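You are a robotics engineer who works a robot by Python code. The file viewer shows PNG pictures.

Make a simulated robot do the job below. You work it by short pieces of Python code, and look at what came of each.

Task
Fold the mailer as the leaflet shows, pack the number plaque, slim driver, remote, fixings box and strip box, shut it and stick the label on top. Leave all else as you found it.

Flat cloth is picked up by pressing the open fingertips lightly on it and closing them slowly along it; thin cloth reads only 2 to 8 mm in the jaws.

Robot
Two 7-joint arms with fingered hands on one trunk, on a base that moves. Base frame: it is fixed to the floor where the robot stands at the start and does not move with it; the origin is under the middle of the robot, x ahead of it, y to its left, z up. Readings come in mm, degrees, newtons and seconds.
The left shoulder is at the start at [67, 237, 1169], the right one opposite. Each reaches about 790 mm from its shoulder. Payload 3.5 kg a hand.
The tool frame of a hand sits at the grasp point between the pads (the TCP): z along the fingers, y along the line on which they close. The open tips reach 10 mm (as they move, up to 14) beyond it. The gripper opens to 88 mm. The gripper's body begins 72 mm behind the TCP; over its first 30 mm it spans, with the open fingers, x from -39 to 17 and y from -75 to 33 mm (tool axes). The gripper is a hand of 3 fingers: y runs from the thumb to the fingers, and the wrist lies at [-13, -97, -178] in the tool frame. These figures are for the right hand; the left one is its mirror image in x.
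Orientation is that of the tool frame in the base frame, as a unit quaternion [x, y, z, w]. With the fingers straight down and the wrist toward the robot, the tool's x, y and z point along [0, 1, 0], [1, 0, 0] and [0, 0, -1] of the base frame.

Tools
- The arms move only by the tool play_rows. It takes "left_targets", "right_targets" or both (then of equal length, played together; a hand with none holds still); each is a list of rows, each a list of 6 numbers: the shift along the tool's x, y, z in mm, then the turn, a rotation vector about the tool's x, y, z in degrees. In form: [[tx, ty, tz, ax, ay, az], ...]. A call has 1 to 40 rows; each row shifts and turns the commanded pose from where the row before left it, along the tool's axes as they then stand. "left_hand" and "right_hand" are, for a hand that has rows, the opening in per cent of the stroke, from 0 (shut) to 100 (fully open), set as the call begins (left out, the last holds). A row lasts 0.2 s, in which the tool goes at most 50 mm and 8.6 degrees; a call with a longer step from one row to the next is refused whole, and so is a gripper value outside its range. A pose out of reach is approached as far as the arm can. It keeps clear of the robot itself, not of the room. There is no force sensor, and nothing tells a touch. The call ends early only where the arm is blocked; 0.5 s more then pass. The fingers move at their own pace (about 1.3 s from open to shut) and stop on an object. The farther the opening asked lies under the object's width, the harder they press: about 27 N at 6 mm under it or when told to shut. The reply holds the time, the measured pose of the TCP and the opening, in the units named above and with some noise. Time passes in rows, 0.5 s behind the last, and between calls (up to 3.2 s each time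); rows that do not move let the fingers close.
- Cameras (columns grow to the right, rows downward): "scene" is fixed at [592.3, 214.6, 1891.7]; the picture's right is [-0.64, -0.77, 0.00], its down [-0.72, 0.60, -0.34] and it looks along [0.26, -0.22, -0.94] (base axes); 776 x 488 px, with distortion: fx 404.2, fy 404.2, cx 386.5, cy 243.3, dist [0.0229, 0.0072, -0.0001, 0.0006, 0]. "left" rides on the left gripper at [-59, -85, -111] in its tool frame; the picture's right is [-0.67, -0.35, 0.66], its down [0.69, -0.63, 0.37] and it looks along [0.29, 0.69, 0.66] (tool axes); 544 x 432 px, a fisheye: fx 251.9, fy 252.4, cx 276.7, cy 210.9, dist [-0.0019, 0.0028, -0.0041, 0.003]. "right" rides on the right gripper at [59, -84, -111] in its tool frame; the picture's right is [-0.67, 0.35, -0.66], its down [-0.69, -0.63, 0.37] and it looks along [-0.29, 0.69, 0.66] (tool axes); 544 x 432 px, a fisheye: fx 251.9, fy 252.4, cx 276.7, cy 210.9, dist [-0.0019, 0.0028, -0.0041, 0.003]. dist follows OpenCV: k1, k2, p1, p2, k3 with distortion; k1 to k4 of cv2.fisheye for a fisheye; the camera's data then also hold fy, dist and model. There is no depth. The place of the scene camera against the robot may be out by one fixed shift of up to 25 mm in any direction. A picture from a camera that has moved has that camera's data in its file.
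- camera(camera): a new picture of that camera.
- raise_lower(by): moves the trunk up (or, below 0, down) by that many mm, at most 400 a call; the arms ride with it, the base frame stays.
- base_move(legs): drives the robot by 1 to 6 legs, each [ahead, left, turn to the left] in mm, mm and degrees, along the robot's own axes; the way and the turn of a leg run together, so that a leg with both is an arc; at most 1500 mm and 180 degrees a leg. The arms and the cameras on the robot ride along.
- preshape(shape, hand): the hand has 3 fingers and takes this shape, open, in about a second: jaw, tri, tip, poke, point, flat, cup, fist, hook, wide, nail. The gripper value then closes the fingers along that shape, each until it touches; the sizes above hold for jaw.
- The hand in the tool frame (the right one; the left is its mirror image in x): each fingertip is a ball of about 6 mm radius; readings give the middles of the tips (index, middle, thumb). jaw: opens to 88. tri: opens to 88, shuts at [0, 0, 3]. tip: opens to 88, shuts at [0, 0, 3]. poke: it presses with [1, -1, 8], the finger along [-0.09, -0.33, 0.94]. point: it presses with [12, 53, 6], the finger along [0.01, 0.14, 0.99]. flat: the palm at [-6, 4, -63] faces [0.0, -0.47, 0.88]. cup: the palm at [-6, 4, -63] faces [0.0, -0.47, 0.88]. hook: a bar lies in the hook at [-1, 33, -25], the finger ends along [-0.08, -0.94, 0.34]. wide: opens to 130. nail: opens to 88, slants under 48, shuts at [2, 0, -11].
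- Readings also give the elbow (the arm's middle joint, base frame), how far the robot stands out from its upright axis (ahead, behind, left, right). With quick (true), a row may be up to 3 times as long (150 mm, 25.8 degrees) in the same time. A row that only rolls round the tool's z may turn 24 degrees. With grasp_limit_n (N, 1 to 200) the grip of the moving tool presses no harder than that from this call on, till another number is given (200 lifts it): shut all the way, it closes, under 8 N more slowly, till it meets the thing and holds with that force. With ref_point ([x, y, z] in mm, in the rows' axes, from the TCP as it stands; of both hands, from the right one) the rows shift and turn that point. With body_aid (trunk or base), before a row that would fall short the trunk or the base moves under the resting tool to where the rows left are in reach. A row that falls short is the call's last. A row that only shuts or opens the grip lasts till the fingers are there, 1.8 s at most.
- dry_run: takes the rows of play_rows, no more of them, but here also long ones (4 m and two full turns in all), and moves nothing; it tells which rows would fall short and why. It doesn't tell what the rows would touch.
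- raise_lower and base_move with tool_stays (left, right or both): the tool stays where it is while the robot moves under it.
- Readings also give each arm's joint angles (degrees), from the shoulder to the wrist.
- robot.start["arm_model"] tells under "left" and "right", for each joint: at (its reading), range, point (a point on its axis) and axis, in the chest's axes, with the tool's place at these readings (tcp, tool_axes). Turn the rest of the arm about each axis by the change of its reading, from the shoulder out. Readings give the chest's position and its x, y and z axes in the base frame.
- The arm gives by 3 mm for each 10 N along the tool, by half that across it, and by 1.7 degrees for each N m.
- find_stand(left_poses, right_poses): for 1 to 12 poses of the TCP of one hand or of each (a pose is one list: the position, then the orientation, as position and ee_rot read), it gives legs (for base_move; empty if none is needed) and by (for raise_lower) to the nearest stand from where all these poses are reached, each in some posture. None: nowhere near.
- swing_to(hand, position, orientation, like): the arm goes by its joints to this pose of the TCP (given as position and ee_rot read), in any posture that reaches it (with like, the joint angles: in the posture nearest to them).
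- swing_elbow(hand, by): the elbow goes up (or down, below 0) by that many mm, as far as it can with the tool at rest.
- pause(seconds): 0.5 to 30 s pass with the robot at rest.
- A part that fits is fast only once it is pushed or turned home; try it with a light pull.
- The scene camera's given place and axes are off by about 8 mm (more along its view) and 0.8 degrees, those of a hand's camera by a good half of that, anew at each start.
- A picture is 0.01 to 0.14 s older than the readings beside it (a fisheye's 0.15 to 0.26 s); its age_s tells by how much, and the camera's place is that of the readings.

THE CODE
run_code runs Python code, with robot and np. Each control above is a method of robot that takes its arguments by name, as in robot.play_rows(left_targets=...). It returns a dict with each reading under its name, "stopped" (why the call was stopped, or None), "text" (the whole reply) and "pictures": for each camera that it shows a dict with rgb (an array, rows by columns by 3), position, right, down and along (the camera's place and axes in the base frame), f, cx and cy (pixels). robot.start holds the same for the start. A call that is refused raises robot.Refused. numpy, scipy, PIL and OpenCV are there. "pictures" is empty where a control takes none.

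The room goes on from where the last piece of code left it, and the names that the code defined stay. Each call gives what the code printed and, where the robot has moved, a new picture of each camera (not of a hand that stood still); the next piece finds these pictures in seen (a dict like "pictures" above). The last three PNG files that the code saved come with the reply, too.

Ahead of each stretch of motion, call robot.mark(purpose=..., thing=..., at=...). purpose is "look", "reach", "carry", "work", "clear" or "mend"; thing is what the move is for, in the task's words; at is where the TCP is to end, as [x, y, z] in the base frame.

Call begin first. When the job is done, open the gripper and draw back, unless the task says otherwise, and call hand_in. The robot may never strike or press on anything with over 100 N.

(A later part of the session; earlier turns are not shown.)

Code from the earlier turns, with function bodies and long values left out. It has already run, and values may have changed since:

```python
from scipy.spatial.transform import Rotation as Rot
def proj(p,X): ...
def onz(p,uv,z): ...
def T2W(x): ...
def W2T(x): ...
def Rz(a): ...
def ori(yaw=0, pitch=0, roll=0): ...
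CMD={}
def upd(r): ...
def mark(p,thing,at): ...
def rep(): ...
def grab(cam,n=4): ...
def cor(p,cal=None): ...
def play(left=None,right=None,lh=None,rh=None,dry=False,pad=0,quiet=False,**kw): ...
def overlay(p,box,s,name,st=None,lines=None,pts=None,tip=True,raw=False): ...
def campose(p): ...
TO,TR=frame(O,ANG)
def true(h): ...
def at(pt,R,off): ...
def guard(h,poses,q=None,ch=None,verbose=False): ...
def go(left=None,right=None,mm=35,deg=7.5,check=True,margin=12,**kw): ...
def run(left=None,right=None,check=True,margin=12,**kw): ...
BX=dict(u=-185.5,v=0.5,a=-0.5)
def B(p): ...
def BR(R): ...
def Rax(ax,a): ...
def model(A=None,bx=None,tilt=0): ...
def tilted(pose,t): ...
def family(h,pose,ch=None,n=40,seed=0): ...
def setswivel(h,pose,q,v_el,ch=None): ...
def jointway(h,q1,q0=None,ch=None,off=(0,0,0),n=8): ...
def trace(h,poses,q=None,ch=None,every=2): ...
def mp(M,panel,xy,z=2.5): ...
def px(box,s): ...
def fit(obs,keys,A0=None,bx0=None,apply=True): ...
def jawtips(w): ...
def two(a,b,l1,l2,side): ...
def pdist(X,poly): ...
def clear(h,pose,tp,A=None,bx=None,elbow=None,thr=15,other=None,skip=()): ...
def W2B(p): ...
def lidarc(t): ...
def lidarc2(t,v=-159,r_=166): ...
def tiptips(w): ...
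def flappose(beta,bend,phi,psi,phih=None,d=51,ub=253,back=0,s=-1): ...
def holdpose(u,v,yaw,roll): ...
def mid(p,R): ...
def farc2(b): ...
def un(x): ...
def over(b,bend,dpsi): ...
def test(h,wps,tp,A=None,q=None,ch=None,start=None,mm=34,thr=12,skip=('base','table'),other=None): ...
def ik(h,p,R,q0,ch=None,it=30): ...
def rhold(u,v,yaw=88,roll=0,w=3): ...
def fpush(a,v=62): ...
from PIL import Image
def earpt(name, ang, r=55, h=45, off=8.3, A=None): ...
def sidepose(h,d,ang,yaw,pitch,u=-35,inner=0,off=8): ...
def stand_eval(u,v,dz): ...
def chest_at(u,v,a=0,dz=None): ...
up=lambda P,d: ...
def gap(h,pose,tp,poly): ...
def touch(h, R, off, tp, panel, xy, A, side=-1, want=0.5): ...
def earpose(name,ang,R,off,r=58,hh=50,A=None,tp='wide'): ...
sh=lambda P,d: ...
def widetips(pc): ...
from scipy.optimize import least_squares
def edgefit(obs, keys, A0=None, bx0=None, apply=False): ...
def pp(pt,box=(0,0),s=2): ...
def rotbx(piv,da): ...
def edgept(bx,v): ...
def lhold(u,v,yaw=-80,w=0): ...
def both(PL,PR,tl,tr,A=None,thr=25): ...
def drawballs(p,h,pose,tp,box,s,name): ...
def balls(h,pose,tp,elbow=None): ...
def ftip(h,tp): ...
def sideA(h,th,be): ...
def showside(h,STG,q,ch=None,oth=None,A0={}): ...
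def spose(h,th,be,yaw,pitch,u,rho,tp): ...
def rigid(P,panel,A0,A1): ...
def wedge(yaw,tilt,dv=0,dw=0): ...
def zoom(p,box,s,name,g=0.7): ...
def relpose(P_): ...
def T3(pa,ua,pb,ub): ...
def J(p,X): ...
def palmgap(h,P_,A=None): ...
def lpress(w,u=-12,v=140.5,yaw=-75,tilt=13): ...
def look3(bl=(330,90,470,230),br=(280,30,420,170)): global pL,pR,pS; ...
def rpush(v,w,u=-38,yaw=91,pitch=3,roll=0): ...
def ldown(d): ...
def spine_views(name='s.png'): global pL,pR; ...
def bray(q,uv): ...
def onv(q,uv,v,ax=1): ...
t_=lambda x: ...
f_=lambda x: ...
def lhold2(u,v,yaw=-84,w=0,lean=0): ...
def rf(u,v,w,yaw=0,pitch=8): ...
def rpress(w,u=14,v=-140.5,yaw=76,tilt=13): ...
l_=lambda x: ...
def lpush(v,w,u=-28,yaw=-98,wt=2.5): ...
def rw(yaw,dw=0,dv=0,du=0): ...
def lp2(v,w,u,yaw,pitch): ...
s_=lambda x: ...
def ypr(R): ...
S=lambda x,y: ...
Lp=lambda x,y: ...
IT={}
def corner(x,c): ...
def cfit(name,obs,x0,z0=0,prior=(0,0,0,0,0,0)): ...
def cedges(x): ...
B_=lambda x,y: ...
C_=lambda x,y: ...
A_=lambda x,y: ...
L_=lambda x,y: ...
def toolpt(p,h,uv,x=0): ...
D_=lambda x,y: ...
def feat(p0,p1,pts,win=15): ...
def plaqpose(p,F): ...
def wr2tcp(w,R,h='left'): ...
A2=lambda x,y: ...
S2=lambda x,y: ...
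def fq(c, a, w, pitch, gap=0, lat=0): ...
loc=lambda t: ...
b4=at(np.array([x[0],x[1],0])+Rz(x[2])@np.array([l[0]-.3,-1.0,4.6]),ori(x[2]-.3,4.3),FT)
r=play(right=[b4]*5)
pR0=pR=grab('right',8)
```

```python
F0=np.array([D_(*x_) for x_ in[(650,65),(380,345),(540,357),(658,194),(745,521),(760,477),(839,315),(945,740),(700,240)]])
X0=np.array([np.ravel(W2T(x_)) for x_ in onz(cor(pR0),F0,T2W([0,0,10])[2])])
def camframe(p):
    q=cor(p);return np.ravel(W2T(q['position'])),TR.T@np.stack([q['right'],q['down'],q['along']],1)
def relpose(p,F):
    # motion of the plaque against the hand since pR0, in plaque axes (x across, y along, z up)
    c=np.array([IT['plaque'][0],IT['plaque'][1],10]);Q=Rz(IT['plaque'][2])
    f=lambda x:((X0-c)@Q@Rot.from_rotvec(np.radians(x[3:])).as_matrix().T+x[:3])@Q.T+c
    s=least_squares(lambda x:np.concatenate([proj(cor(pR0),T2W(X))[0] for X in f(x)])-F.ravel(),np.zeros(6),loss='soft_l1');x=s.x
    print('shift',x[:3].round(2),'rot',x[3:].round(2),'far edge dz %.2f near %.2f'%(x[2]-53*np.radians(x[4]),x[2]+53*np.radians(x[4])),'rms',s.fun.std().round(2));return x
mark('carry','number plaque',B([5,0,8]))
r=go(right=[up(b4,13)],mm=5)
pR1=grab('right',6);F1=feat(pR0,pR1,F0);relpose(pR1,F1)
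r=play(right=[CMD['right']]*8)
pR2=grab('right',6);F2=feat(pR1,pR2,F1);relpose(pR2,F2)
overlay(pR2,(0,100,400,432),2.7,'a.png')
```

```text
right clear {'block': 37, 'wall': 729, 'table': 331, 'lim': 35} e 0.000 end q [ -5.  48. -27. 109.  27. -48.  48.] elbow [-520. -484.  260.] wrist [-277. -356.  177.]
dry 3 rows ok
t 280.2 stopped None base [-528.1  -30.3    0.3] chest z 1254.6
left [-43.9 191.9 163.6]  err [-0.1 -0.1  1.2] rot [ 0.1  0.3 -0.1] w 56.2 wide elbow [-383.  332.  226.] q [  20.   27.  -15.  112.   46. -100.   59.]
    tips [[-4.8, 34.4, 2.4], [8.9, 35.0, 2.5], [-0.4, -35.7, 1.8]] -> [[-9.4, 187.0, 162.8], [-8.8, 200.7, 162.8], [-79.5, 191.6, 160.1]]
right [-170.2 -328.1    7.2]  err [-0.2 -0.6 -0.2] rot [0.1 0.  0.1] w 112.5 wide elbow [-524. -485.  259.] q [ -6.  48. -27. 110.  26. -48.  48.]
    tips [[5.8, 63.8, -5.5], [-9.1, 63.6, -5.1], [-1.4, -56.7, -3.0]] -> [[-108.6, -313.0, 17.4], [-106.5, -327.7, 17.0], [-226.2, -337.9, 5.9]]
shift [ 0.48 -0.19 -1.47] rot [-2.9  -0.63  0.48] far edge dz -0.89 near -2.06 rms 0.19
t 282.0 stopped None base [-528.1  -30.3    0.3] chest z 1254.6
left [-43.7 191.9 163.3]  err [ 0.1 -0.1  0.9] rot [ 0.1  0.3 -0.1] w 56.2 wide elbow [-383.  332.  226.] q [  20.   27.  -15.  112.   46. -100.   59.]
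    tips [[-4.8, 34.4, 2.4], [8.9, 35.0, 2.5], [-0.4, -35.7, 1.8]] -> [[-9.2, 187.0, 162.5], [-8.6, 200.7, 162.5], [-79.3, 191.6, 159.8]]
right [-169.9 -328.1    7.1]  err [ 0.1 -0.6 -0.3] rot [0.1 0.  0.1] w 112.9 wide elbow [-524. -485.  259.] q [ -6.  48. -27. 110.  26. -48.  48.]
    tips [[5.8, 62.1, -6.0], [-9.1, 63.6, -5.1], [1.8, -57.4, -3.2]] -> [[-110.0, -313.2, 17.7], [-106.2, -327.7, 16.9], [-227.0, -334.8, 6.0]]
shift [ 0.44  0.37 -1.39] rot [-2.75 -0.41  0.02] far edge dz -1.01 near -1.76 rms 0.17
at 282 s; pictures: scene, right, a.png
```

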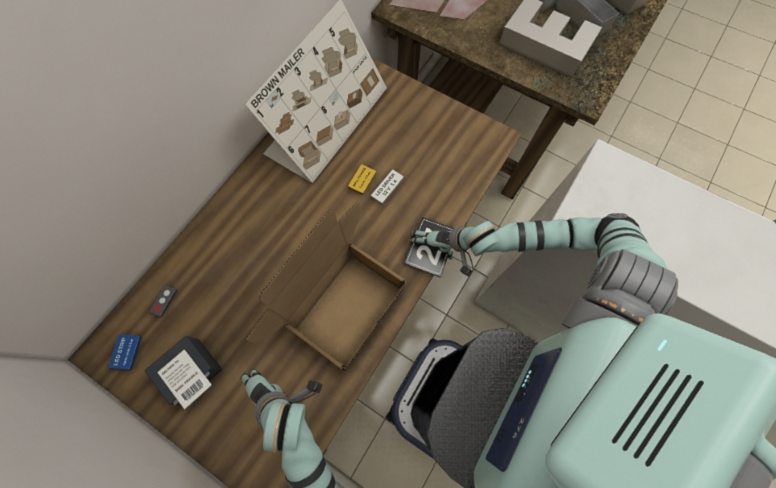

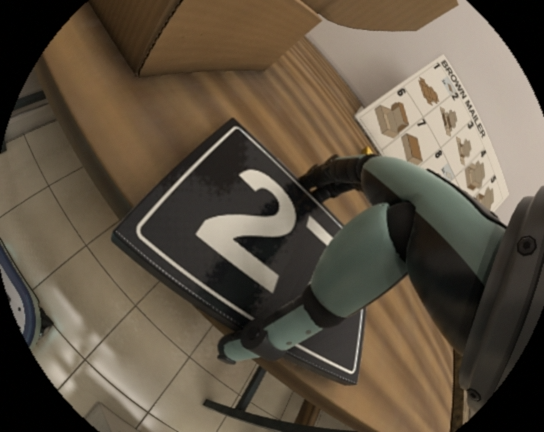

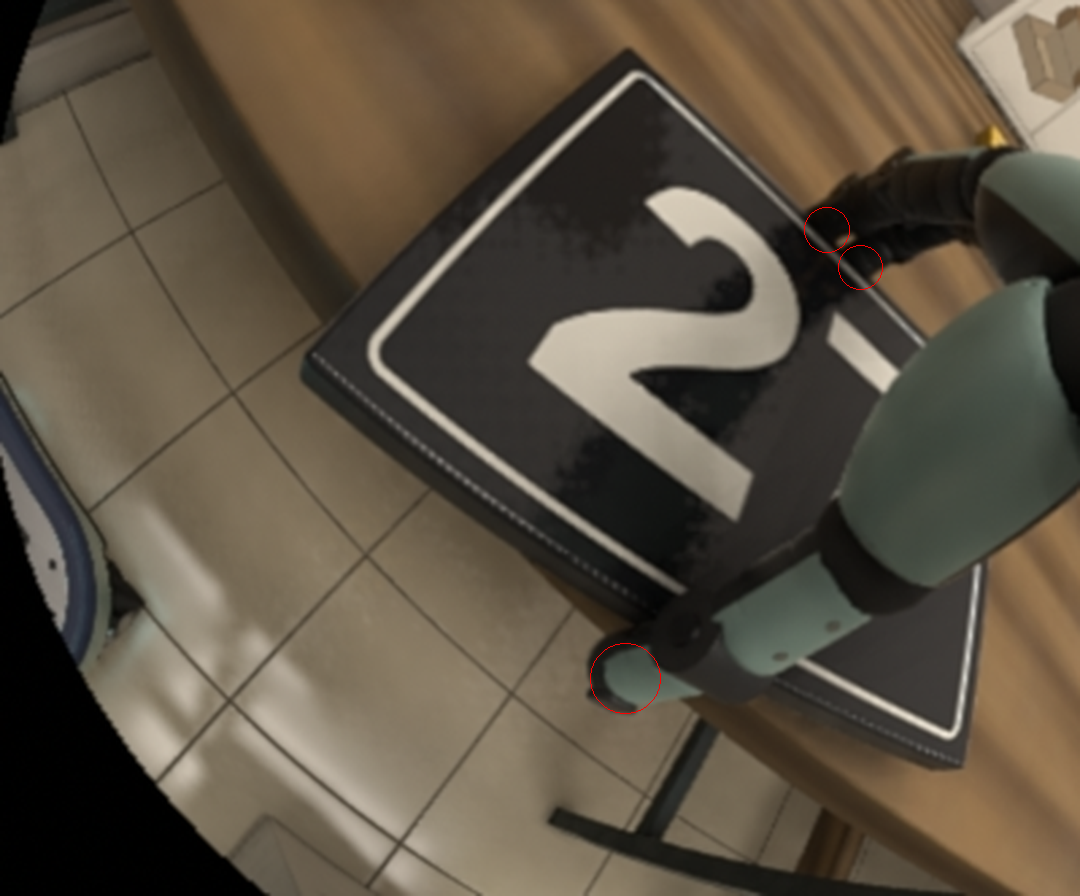

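```python
from scipy.interpolate import PchipInterpolator
from scipy.spatial.transform import Slerp
def smooth(start,wps,n,ein=3,eout=3):
    K=[start]+list(wps);P=np.array([k[0] for k in K],float);Rs=Rot.from_matrix([k[1] for k in K])
    d=np.maximum(np.linalg.norm(np.diff(P,axis=0),axis=1),4*np.degrees((Rs[:-1].inv()*Rs[1:]).magnitude()));s=np.r_[0,np.cumsum(d)]
    v=np.array([min(1,(i+1)/(ein+1),(n-i)/(eout+1)) for i in range(n)]);t=np.minimum(np.cumsum(v)/v.sum()*s[-1],s[-1])
    f=PchipInterpolator(s,P);g=Slerp(s,Rs);out=[(f(x_),g(x_).as_matrix()) for x_ in t]
    st=[start]+out;print('max step %.0f mm %.1f deg'%(max(np.linalg.norm(a[0]-b[0]) for a,b in zip(st,out)),max(np.degrees(Rot.from_matrix(a[1].T@b[1]).magnitude()) for a,b in zip(st,out))))
    return out
x=IT['plaque'];offq=b4[1].T@(np.array([x[0],x[1],10])-(b4[0]+[0,0,4.5]));print(offq.round(1))
Rp=BR(ori(-.3,.4,2));pe=at(B([5,0,0]),Rp,offq);pe[0][2]=7.2;print(pe[0],W2B(pe[0]))
ws=[(np.array([-145,-324,42.]),ori(7.5,4)),(np.array([-112,-305,104.]),ori(5,3,1)),(np.array([-92,-250,120.]),ori(2,2,1.5)),(np.array([-74,-110,120.]),Rp),(pe[0]+[0,-3,92],Rp),up(pe,50),pe]
PR=smooth(CMD['right'],ws,21,3,4)
for p_ in PR: print(p_[0].round(),clear('right',p_,widetips(87),thr=16,skip=('base','table')))
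both([CMD['left']],PR,widetips(45),widetips(87));guard('right',PR)
```

```text
[ -1.3   6.6 -10.6]
[-66.69979052 -53.90247469   7.2       ] [-1.53876513  1.69887111  7.2       ]
max step 31 mm 1.4 deg
[-166. -327.   13.] {}
[-158. -326.   23.] {}
[-146. -324.   40.] {}
[-133. -320.   64.] {}
[-121. -313.   90.] {}
[-110. -303.  106.] {}
[-100. -281.  115.] {}
[ -93. -253.  120.] {}
[ -88. -227.  120.] {}
[ -84. -200.  120.] {}
[ -81. -173.  120.] {}
[ -78. -146.  120.] {}
[ -75. -120.  120.] {}
[-72. -92. 118.] {}
[-68. -64. 107.] {}
[-67. -56.  90.] {}
[-67. -54.  61.] {}
[-67. -54.  39.] {}
[-67. -54.  23.] {'thumb/front': 16}
[-67. -54.  13.] {'thumb/front': 15}
[-67. -54.   7.] {'thumb/front': 15}
hands (101, 14, 'cam', 'cam')
right clear {'block': 30, 'wall': 440, 'table': 184, 'lim': 26} e 0.001 end q [ 30.  11. -50.  80.  18. -80.  87.] elbow [-345. -290.  217.] wrist [-166.  -68.  184.]
at 282 s; pictures: none, as the robot has not moved
```

```python
mark('carry','number plaque',pe[0])
r=run(right=PR)
pR=grab('right',6);F3=feat(pR2,pR,F2);relpose(pR,F3);print(true('right')[0])
Image.fromarray(pR['rgb']).resize((1088,864),Image.LANCZOS).save('r.png')
```

```text
right clear {'block': 30, 'wall': 440, 'table': 184, 'lim': 26} e 0.001 end q [ 30.  11. -50.  80.  18. -80.  87.] elbow [-345. -290.  217.] wrist [-166.  -68.  184.]
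dry 21 rows ok
t 286.7 stopped None base [-528.1  -30.3    0.3] chest z 1255.2
left [-45.5 192.3 164.4]  err [-1.6  0.3  2. ] rot [-0.1 -0.  -0.1] w 56.2 wide elbow [-382.  331.  226.] q [ 20.  27. -15. 112.  45. -99.  59.]
    tips [[-4.8, 34.4, 2.4], [8.9, 35.0, 2.5], [-0.4, -35.7, 1.8]] -> [[-11.0, 187.4, 163.8], [-10.4, 201.1, 163.7], [-81.0, 192.0, 160.7]]
right [-63.6 -54.   20.4]  err [ 3.1 -0.1 13.2] rot [ 0.4 -0.5 -0.3] w 61.6 wide elbow [-331. -295.  222.] q [ 32.  12. -52.  82.  21. -83.  90.]
    tips [[4.6, 24.3, 2.1], [-8.8, 37.3, 2.6], [-1.5, -47.8, 1.0]] -> [[-39.0, -50.7, 18.8], [-26.8, -64.8, 18.0], [-111.4, -52.8, 18.6]]
shift [-38.16  26.74  46.16] rot [-61.68  -3.76 -17.16] far edge dz 49.63 near 42.68 rms 33.91
[-64.8492     -51.27714813  20.99677576]
at 287 s; pictures: scene, right, left, r.png
```

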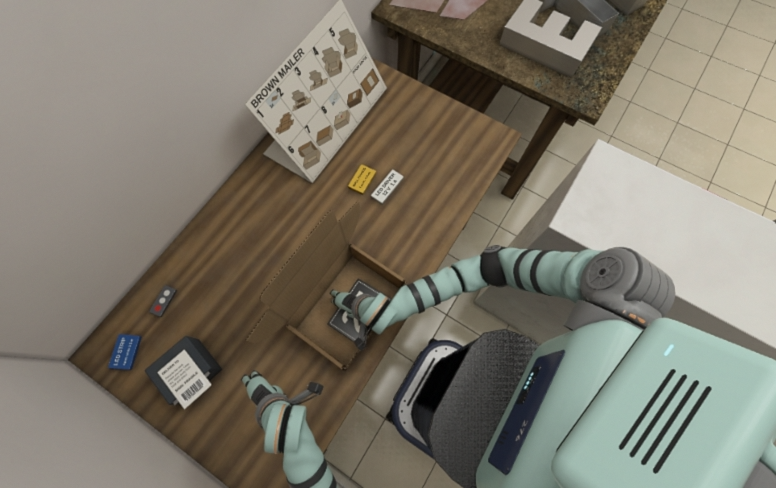

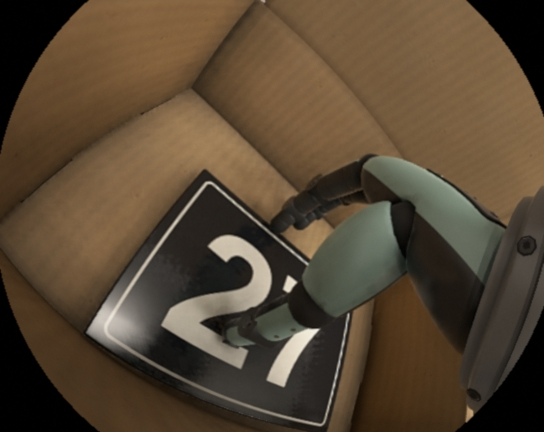

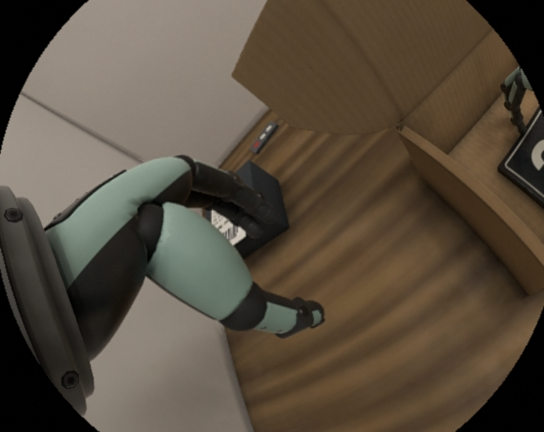

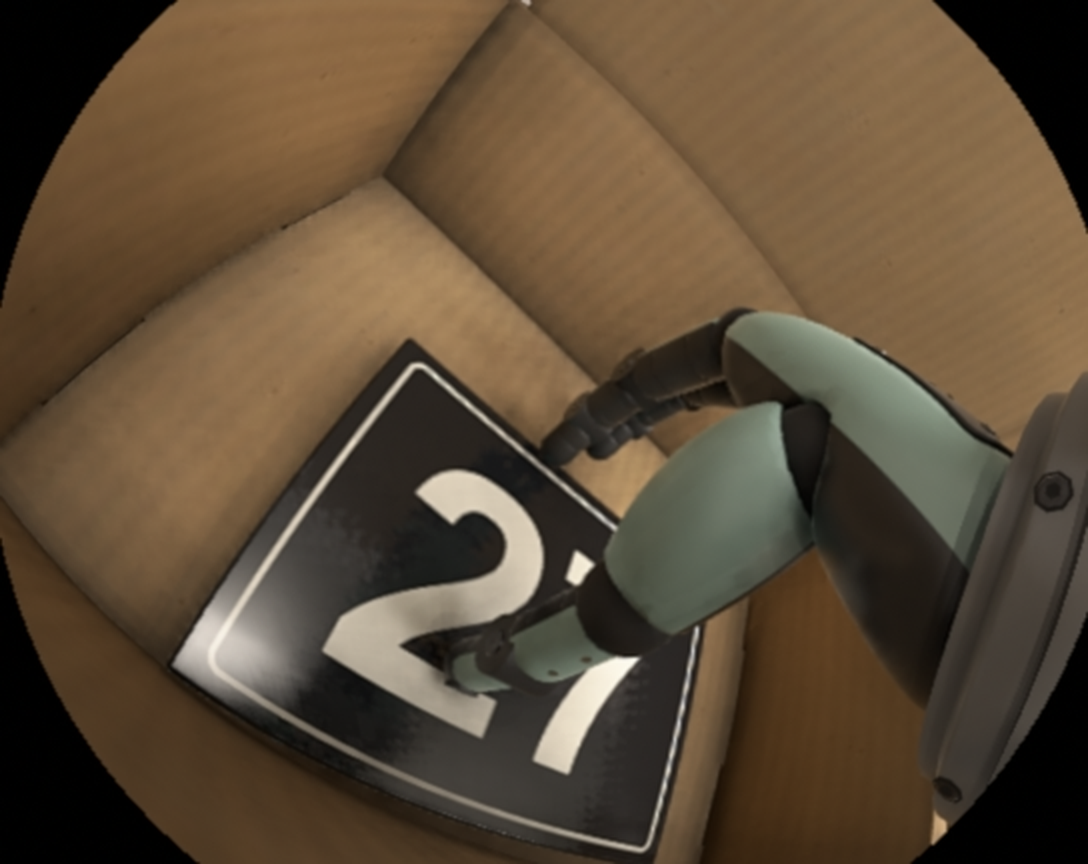

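```python
pR=grab('right',8);pS=grab('scene',8);pL=grab('left',8)
zoom(pR,(60,150,400,432),3.2,'a.png',g=.55);zoom(pS,(270,230,420,380),6.5,'s.png');zoom(pL,(444,50,544,230),5.5,'l.png')
```

```text
at 287 s; pictures: a.png, s.png, l.png
```

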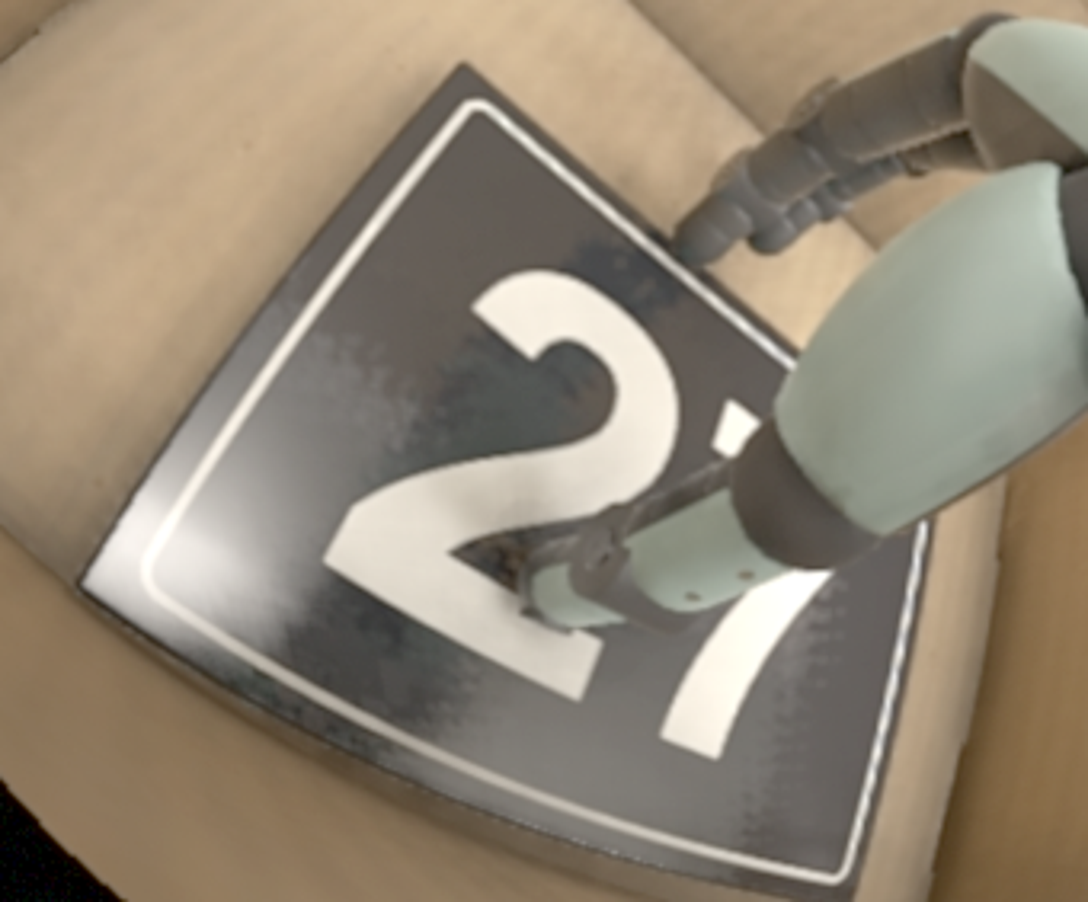

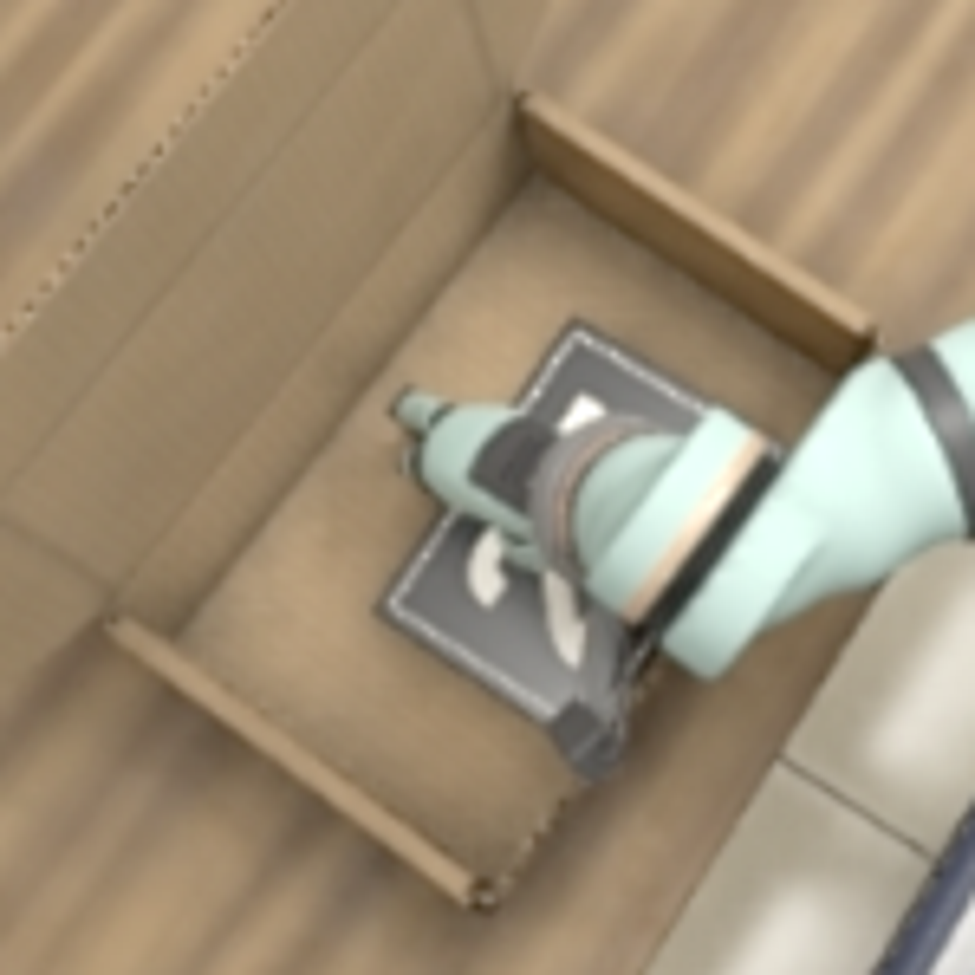

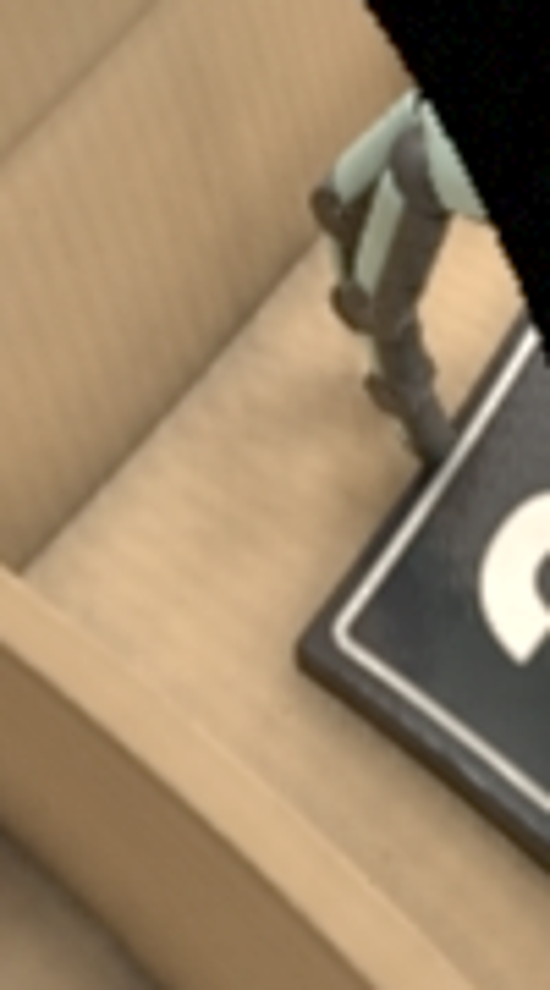

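```python
A3=lambda x,y:pp((x,y),(60,150),3.2);S3=lambda x,y:pp((x,y),(270,230),6.5);L3=lambda x,y:pp((x,y),(444,50),5.5)
cfit('plaque',[(pR,(1,1,1),A3(465,62)),(pR,(-1,1,1),A3(80,585)),(pR,(-1,-1,1),A3(855,905)),(pS,(1,1,1),S3(378,605)),(pS,(1,-1,1),S3(575,315)),(pL,(1,1,1),L3(300,643))],[-95,-65,0,107,148,10],z0=3,prior=(0,0,0,0,0,1))
obs=[(pR,'base',(85,123.5),Lp(385,178)),(pR,'base',(-85,123.5),Lp(-8,470)),(pR,'back',(174.5,122),Lp(520,8)),(pS,'front',(-174,-129.5),S3(877,340)),(pS,'front',(-174,129.5),S3(490,905)),(pS,'base',(85,-123.5),S3(541,172)),(pL,'back',(174.5,122),(402,125))]
fit(obs,['u','v','a'],apply=False)
x=IT['plaque'];print([W2B(corner(x,c_)).round(1) for c_ in((1,1,0),(-1,1,0),(-1,-1,0),(1,-1,0))])
M=model();overlay(pR,(0,0,544,432),2,'r.png',lines=[M[k] for k in('base','front','back','lid')]+cedges(IT['plaque']))
```

```text
plaque u,v,a,du,dv,h [-94.4 -66.8   0.3 107.9 148.9   9.7] res [-0.1 -0.1 -0.1  0.  -0.1 -0.2 -0.5  0.8  0.  -0.4  0.9 -1.1]
{'u': -65.1, 'v': -57.9, 'a': -1.9} res [-0.7 -0.3 -1.1 -0.1  1.3 -0.6 -0.2 -1.1 -0.4 -1.1 -2.3 -0.   0.9 -4.5]
[array([21.3, 64.7,  3. ]), array([-86.4,  59. ,   3. ]), array([-78.6, -89.7,   3. ]), array([ 29.1, -84. ,   3. ])]
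at 287 s; pictures: r.png
```

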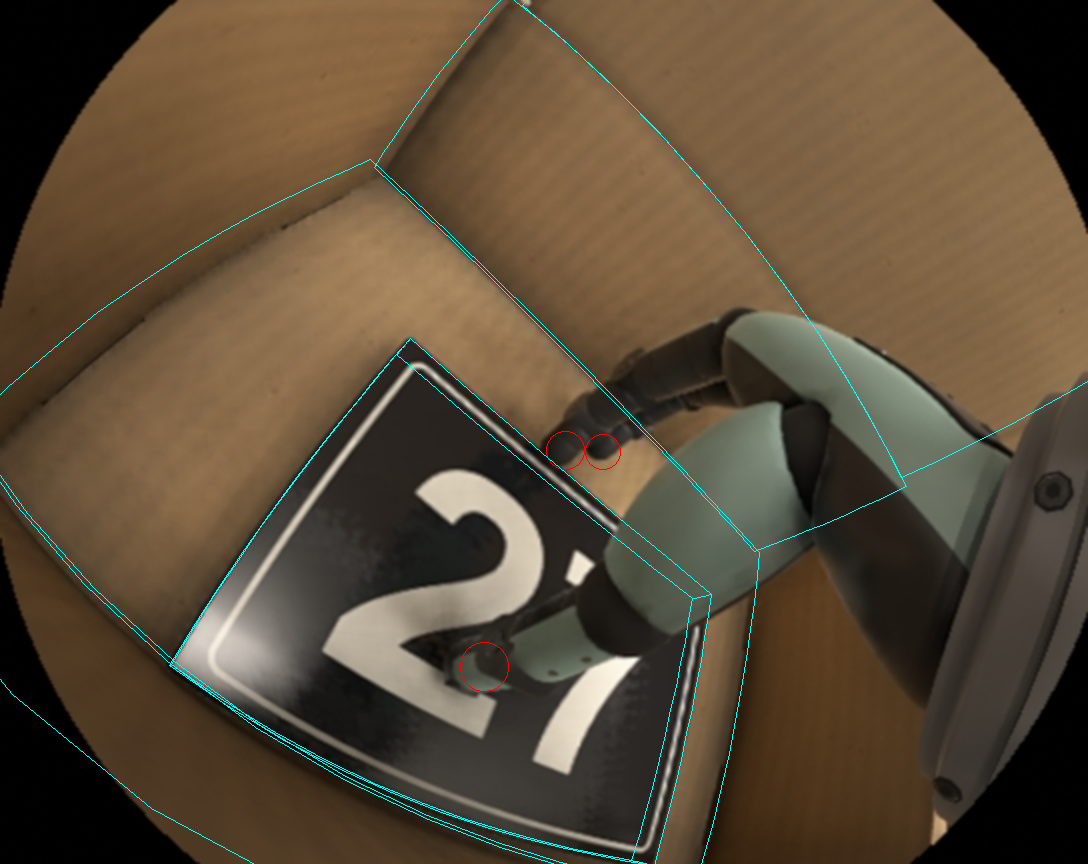

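```python
BX.update(u=-65.1,v=-57.5,a=-2.1)
c0=CMD['right'];P1=[sh(c0,[2,0,6]),sh(c0,[4,0,9]),sh(c0,[10,0,9]),sh(c0,[16,0,9]),sh(c0,[22,0,9])]
print(clear('right',sh(P1[-1],[2,0,4]),widetips(55),thr=16,skip=('base','table')))
mark('mend','number plaque',P1[-1][0])
r=run(right=P1,rh=55)
pR0=pR;pR=grab('right',6);pS=grab('scene',6);zoom(pS,(270,230,420,380),6.5,'s.png')
M=model();overlay(pR,(0,0,544,432),2,'r.png',lines=[M[k] for k in('base','front','back','lid')]+cedges(IT['plaque']))
```

```text
{'index/back': 10, 'middle/back': 4}
right clear {'block': 139, 'wall': 440, 'table': 188, 'lim': 34} e 0.000 end q [ 35.  12. -52.  75.  23. -78.  88.] elbow [-323. -288.  235.] wrist [-144.  -68.  193.]
dry 5 rows ok
t 288.2 stopped None base [-528.1  -30.3    0.3] chest z 1254.1
left [-43.4 193.7 163. ]  err [0.4 1.7 0.6] rot [ 0.   0.  -0.1] w 56.2 wide elbow [-383.  328.  227.] q [ 20.  27. -15. 112.  46. -99.  59.]
    tips [[-4.8, 34.4, 2.4], [8.9, 35.0, 2.5], [-0.4, -35.7, 1.8]] -> [[-8.9, 188.8, 162.3], [-8.3, 202.5, 162.3], [-79.0, 193.4, 159.3]]
right [-47.  -51.7  20.8]  err [-2.3  2.2  4.6] rot [0. 1. 0.] w 72.8 wide elbow [-322. -290.  231.] q [ 35.  11. -51.  77.  24. -81.  88.]
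    tips [[5.3, 41.4, 3.8], [-9.0, 42.4, 3.2], [0.4, -46.6, 2.2]] -> [[-5.5, -48.5, 16.7], [-5.2, -62.8, 16.8], [-93.6, -48.8, 19.1]]
at 288 s; pictures: scene, right, s.png, r.png
```

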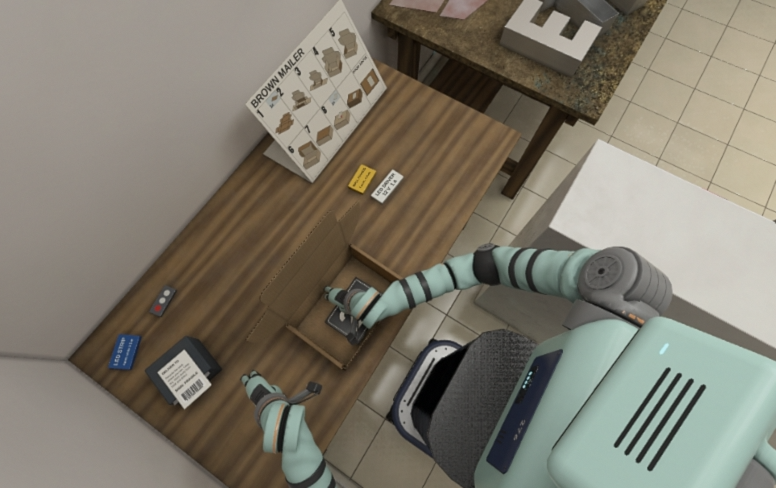

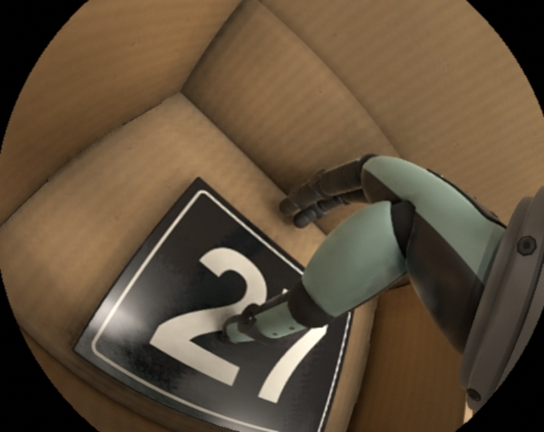

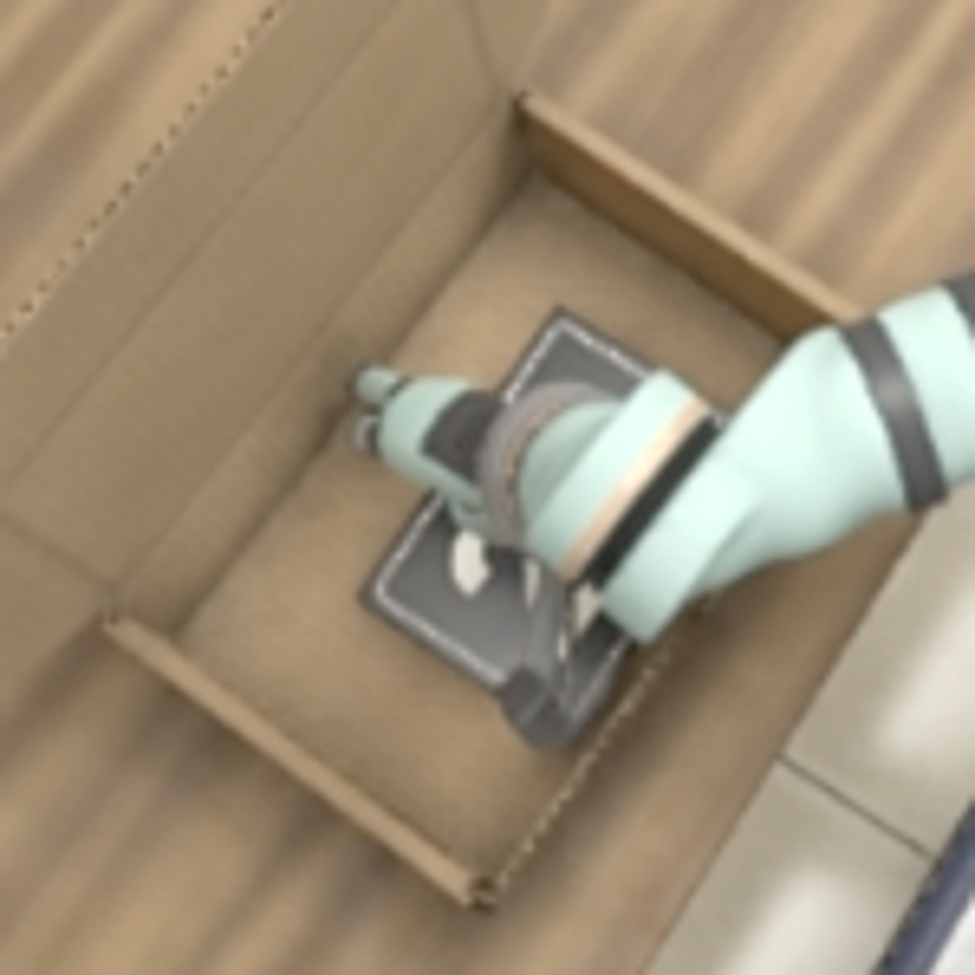

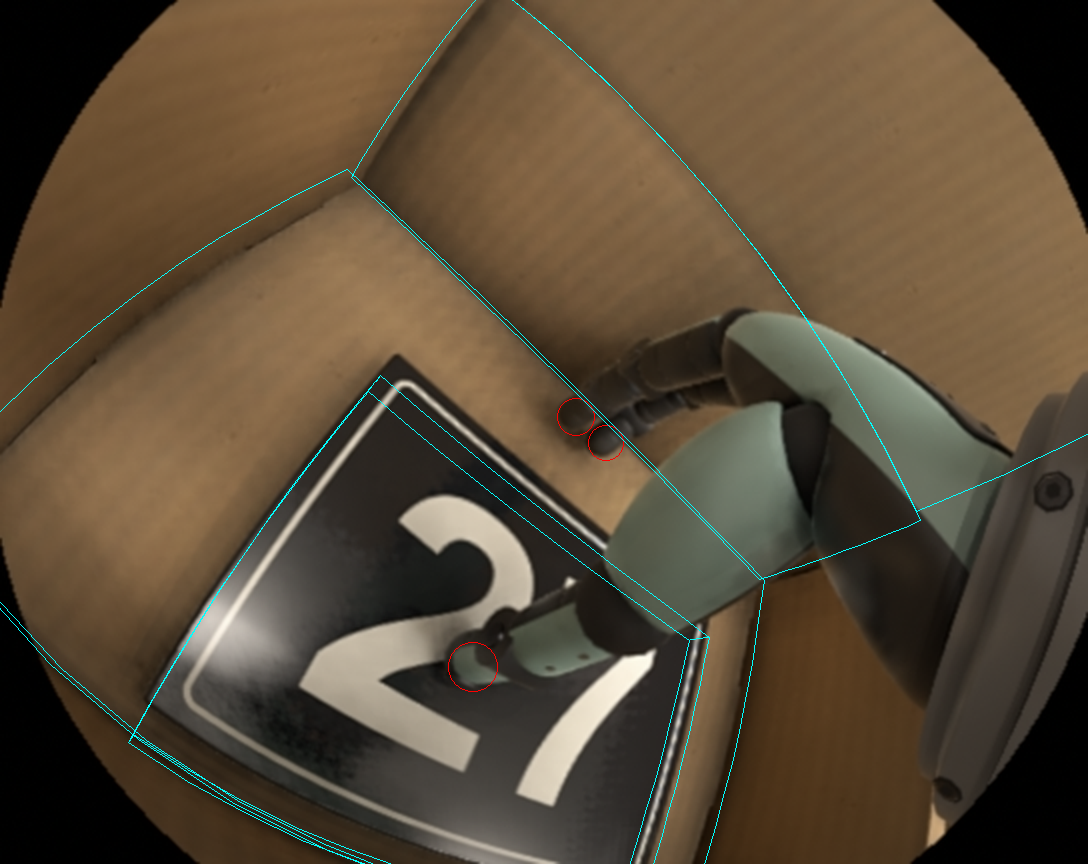

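```python
c0=CMD['right'];TH=np.array([0,-46.6,2.2]);t0=c0[0]+c0[1]@TH
P1=[at(t0+[d,0,.5],BR(ori(-.3,p_,2)),TH) for d,p_ in((2,5),(5,10),(10,11),(15,11),(20,11),(25,11))]
for p_,o in zip(P1,(50,45,40,35,30,25)): print(clear('right',sh(p_,[-2,0,4]),widetips(o),thr=14,skip=('base','table')))
r=run(right=P1,rh=25)
pR=grab('right',6);pS=grab('scene',6);zoom(pS,(270,230,420,380),6.5,'s.png')
M=model();overlay(pR,(0,0,544,432),2,'r.png',lines=[M[k] for k in('base','front','back','lid')]+cedges(IT['plaque']))
```

```text
{'middle/back': 11}
{'middle/back': 14}
{'middle/back': 11}
{'index/back': 13, 'middle/back': 7}
{'index/back': 9, 'middle/back': 3, 'middle/lid': 13}
{'index/back': 5, 'middle/back': 0, 'middle/lid': 11}
right clear {'block': 137, 'wall': 439, 'table': 187, 'lim': 35} e 0.000 end q [ 36.  12. -55.  75.   9. -72.  93.] elbow [-322. -291.  234.] wrist [-150.  -67.  181.]
dry 6 rows ok
t 290.0 stopped None base [-528.   -30.3    0.3] chest z 1254.0
left [-43.5 193.3 162.3]  err [ 0.3  1.3 -0.1] rot [ 0.   0.  -0.1] w 56.2 wide elbow [-383.  328.  227.] q [  20.   27.  -15.  112.   46. -100.   59.]
    tips [[-4.8, 34.4, 2.4], [8.9, 35.0, 2.5], [-0.4, -35.7, 1.8]] -> [[-9.1, 188.5, 161.6], [-8.4, 202.2, 161.6], [-79.1, 193.0, 158.6]]
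right [-19.7 -53.   25.5]  err [1.3 0.4 0.2] rot [ 0.1  0.2 -0.1] w 27.2 wide elbow [-320. -292.  229.] q [ 35.  13. -55.  77.  10. -73.  94.]
    tips [[4.4, 21.1, 3.0], [-10.3, 19.9, 3.0], [-0.1, -18.4, 1.2]] -> [[1.8, -49.4, 26.6], [0.0, -64.0, 25.9], [-37.5, -52.3, 20.8]]
at 290 s; pictures: scene, right, s.png, r.png
```

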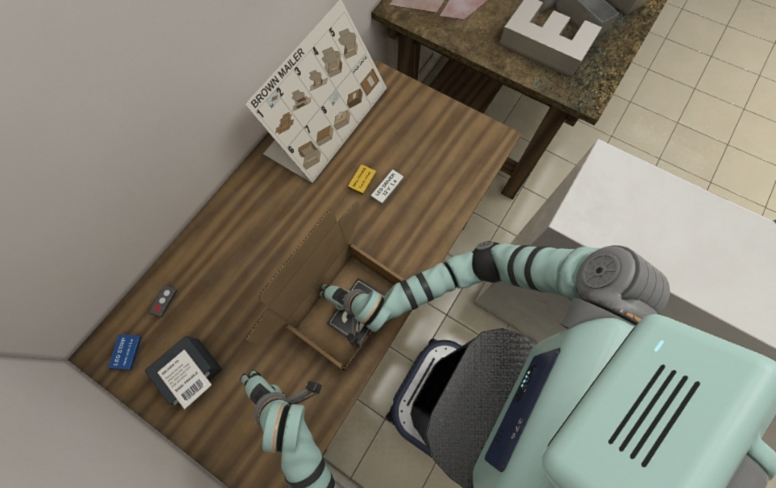

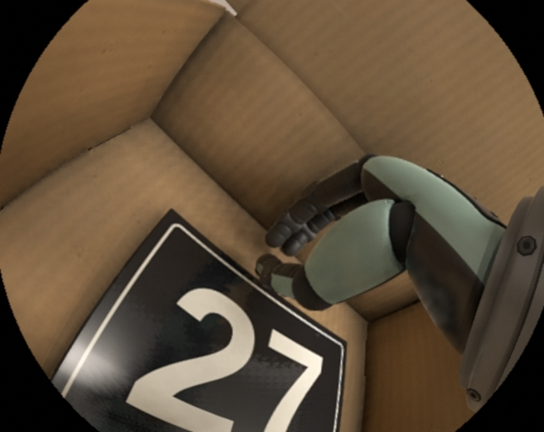

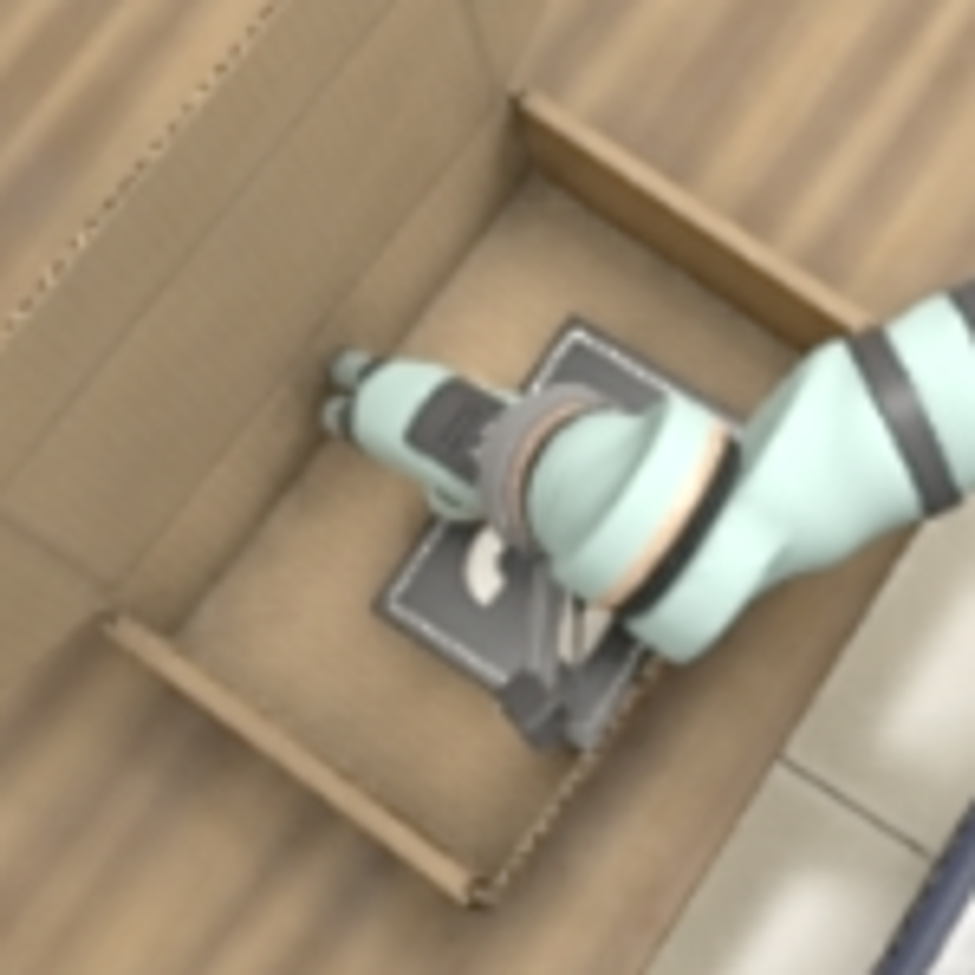

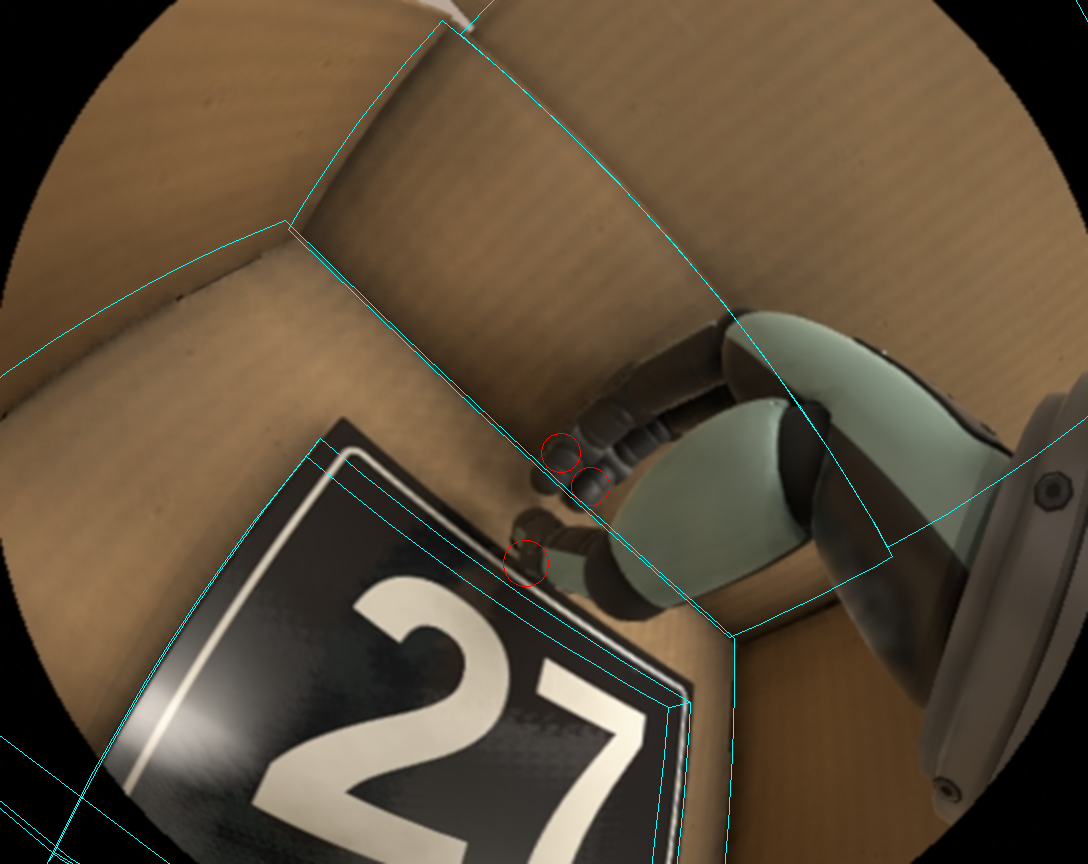

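```python
r=robot.camera(camera='right');upd(r);rep()
pR=grab('right',8);pS=grab('scene',10);pL=grab('left',8)
M=model();L=[M[k] for k in('base','front','back','lid')]+cedges(IT['plaque'])
overlay(pR,(0,0,544,432),2,'r.png',lines=L);overlay(pS,(270,230,420,380),6.5,'s.png',lines=L);overlay(pL,(384,0,544,320),3.2,'l.png',lines=L)
```

```text
t 290.0 stopped None base [-528.   -30.3    0.3] chest z 1254.0
left [-43.5 193.3 162.3]  err [ 0.3  1.3 -0.1] rot [ 0.   0.  -0.1] w 56.2 wide elbow [-383.  328.  227.] q [  20.   27.  -15.  112.   46. -100.   59.]
    tips [[-4.8, 34.4, 2.4], [8.9, 35.0, 2.5], [-0.4, -35.7, 1.8]] -> [[-9.1, 188.5, 161.6], [-8.4, 202.2, 161.6], [-79.1, 193.0, 158.6]]
right [-19.7 -53.   25.5]  err [1.3 0.4 0.2] rot [ 0.1  0.2 -0.1] w 27.2 wide elbow [-320. -292.  229.] q [ 35.  13. -55.  77.  10. -73.  94.]
    tips [[4.4, 21.1, 3.0], [-10.3, 19.9, 3.0], [-0.1, -18.4, 1.2]] -> [[1.8, -49.4, 26.6], [0.0, -64.0, 25.9], [-37.5, -52.3, 20.8]]
at 290 s; pictures: r.png, s.png, l.png
```

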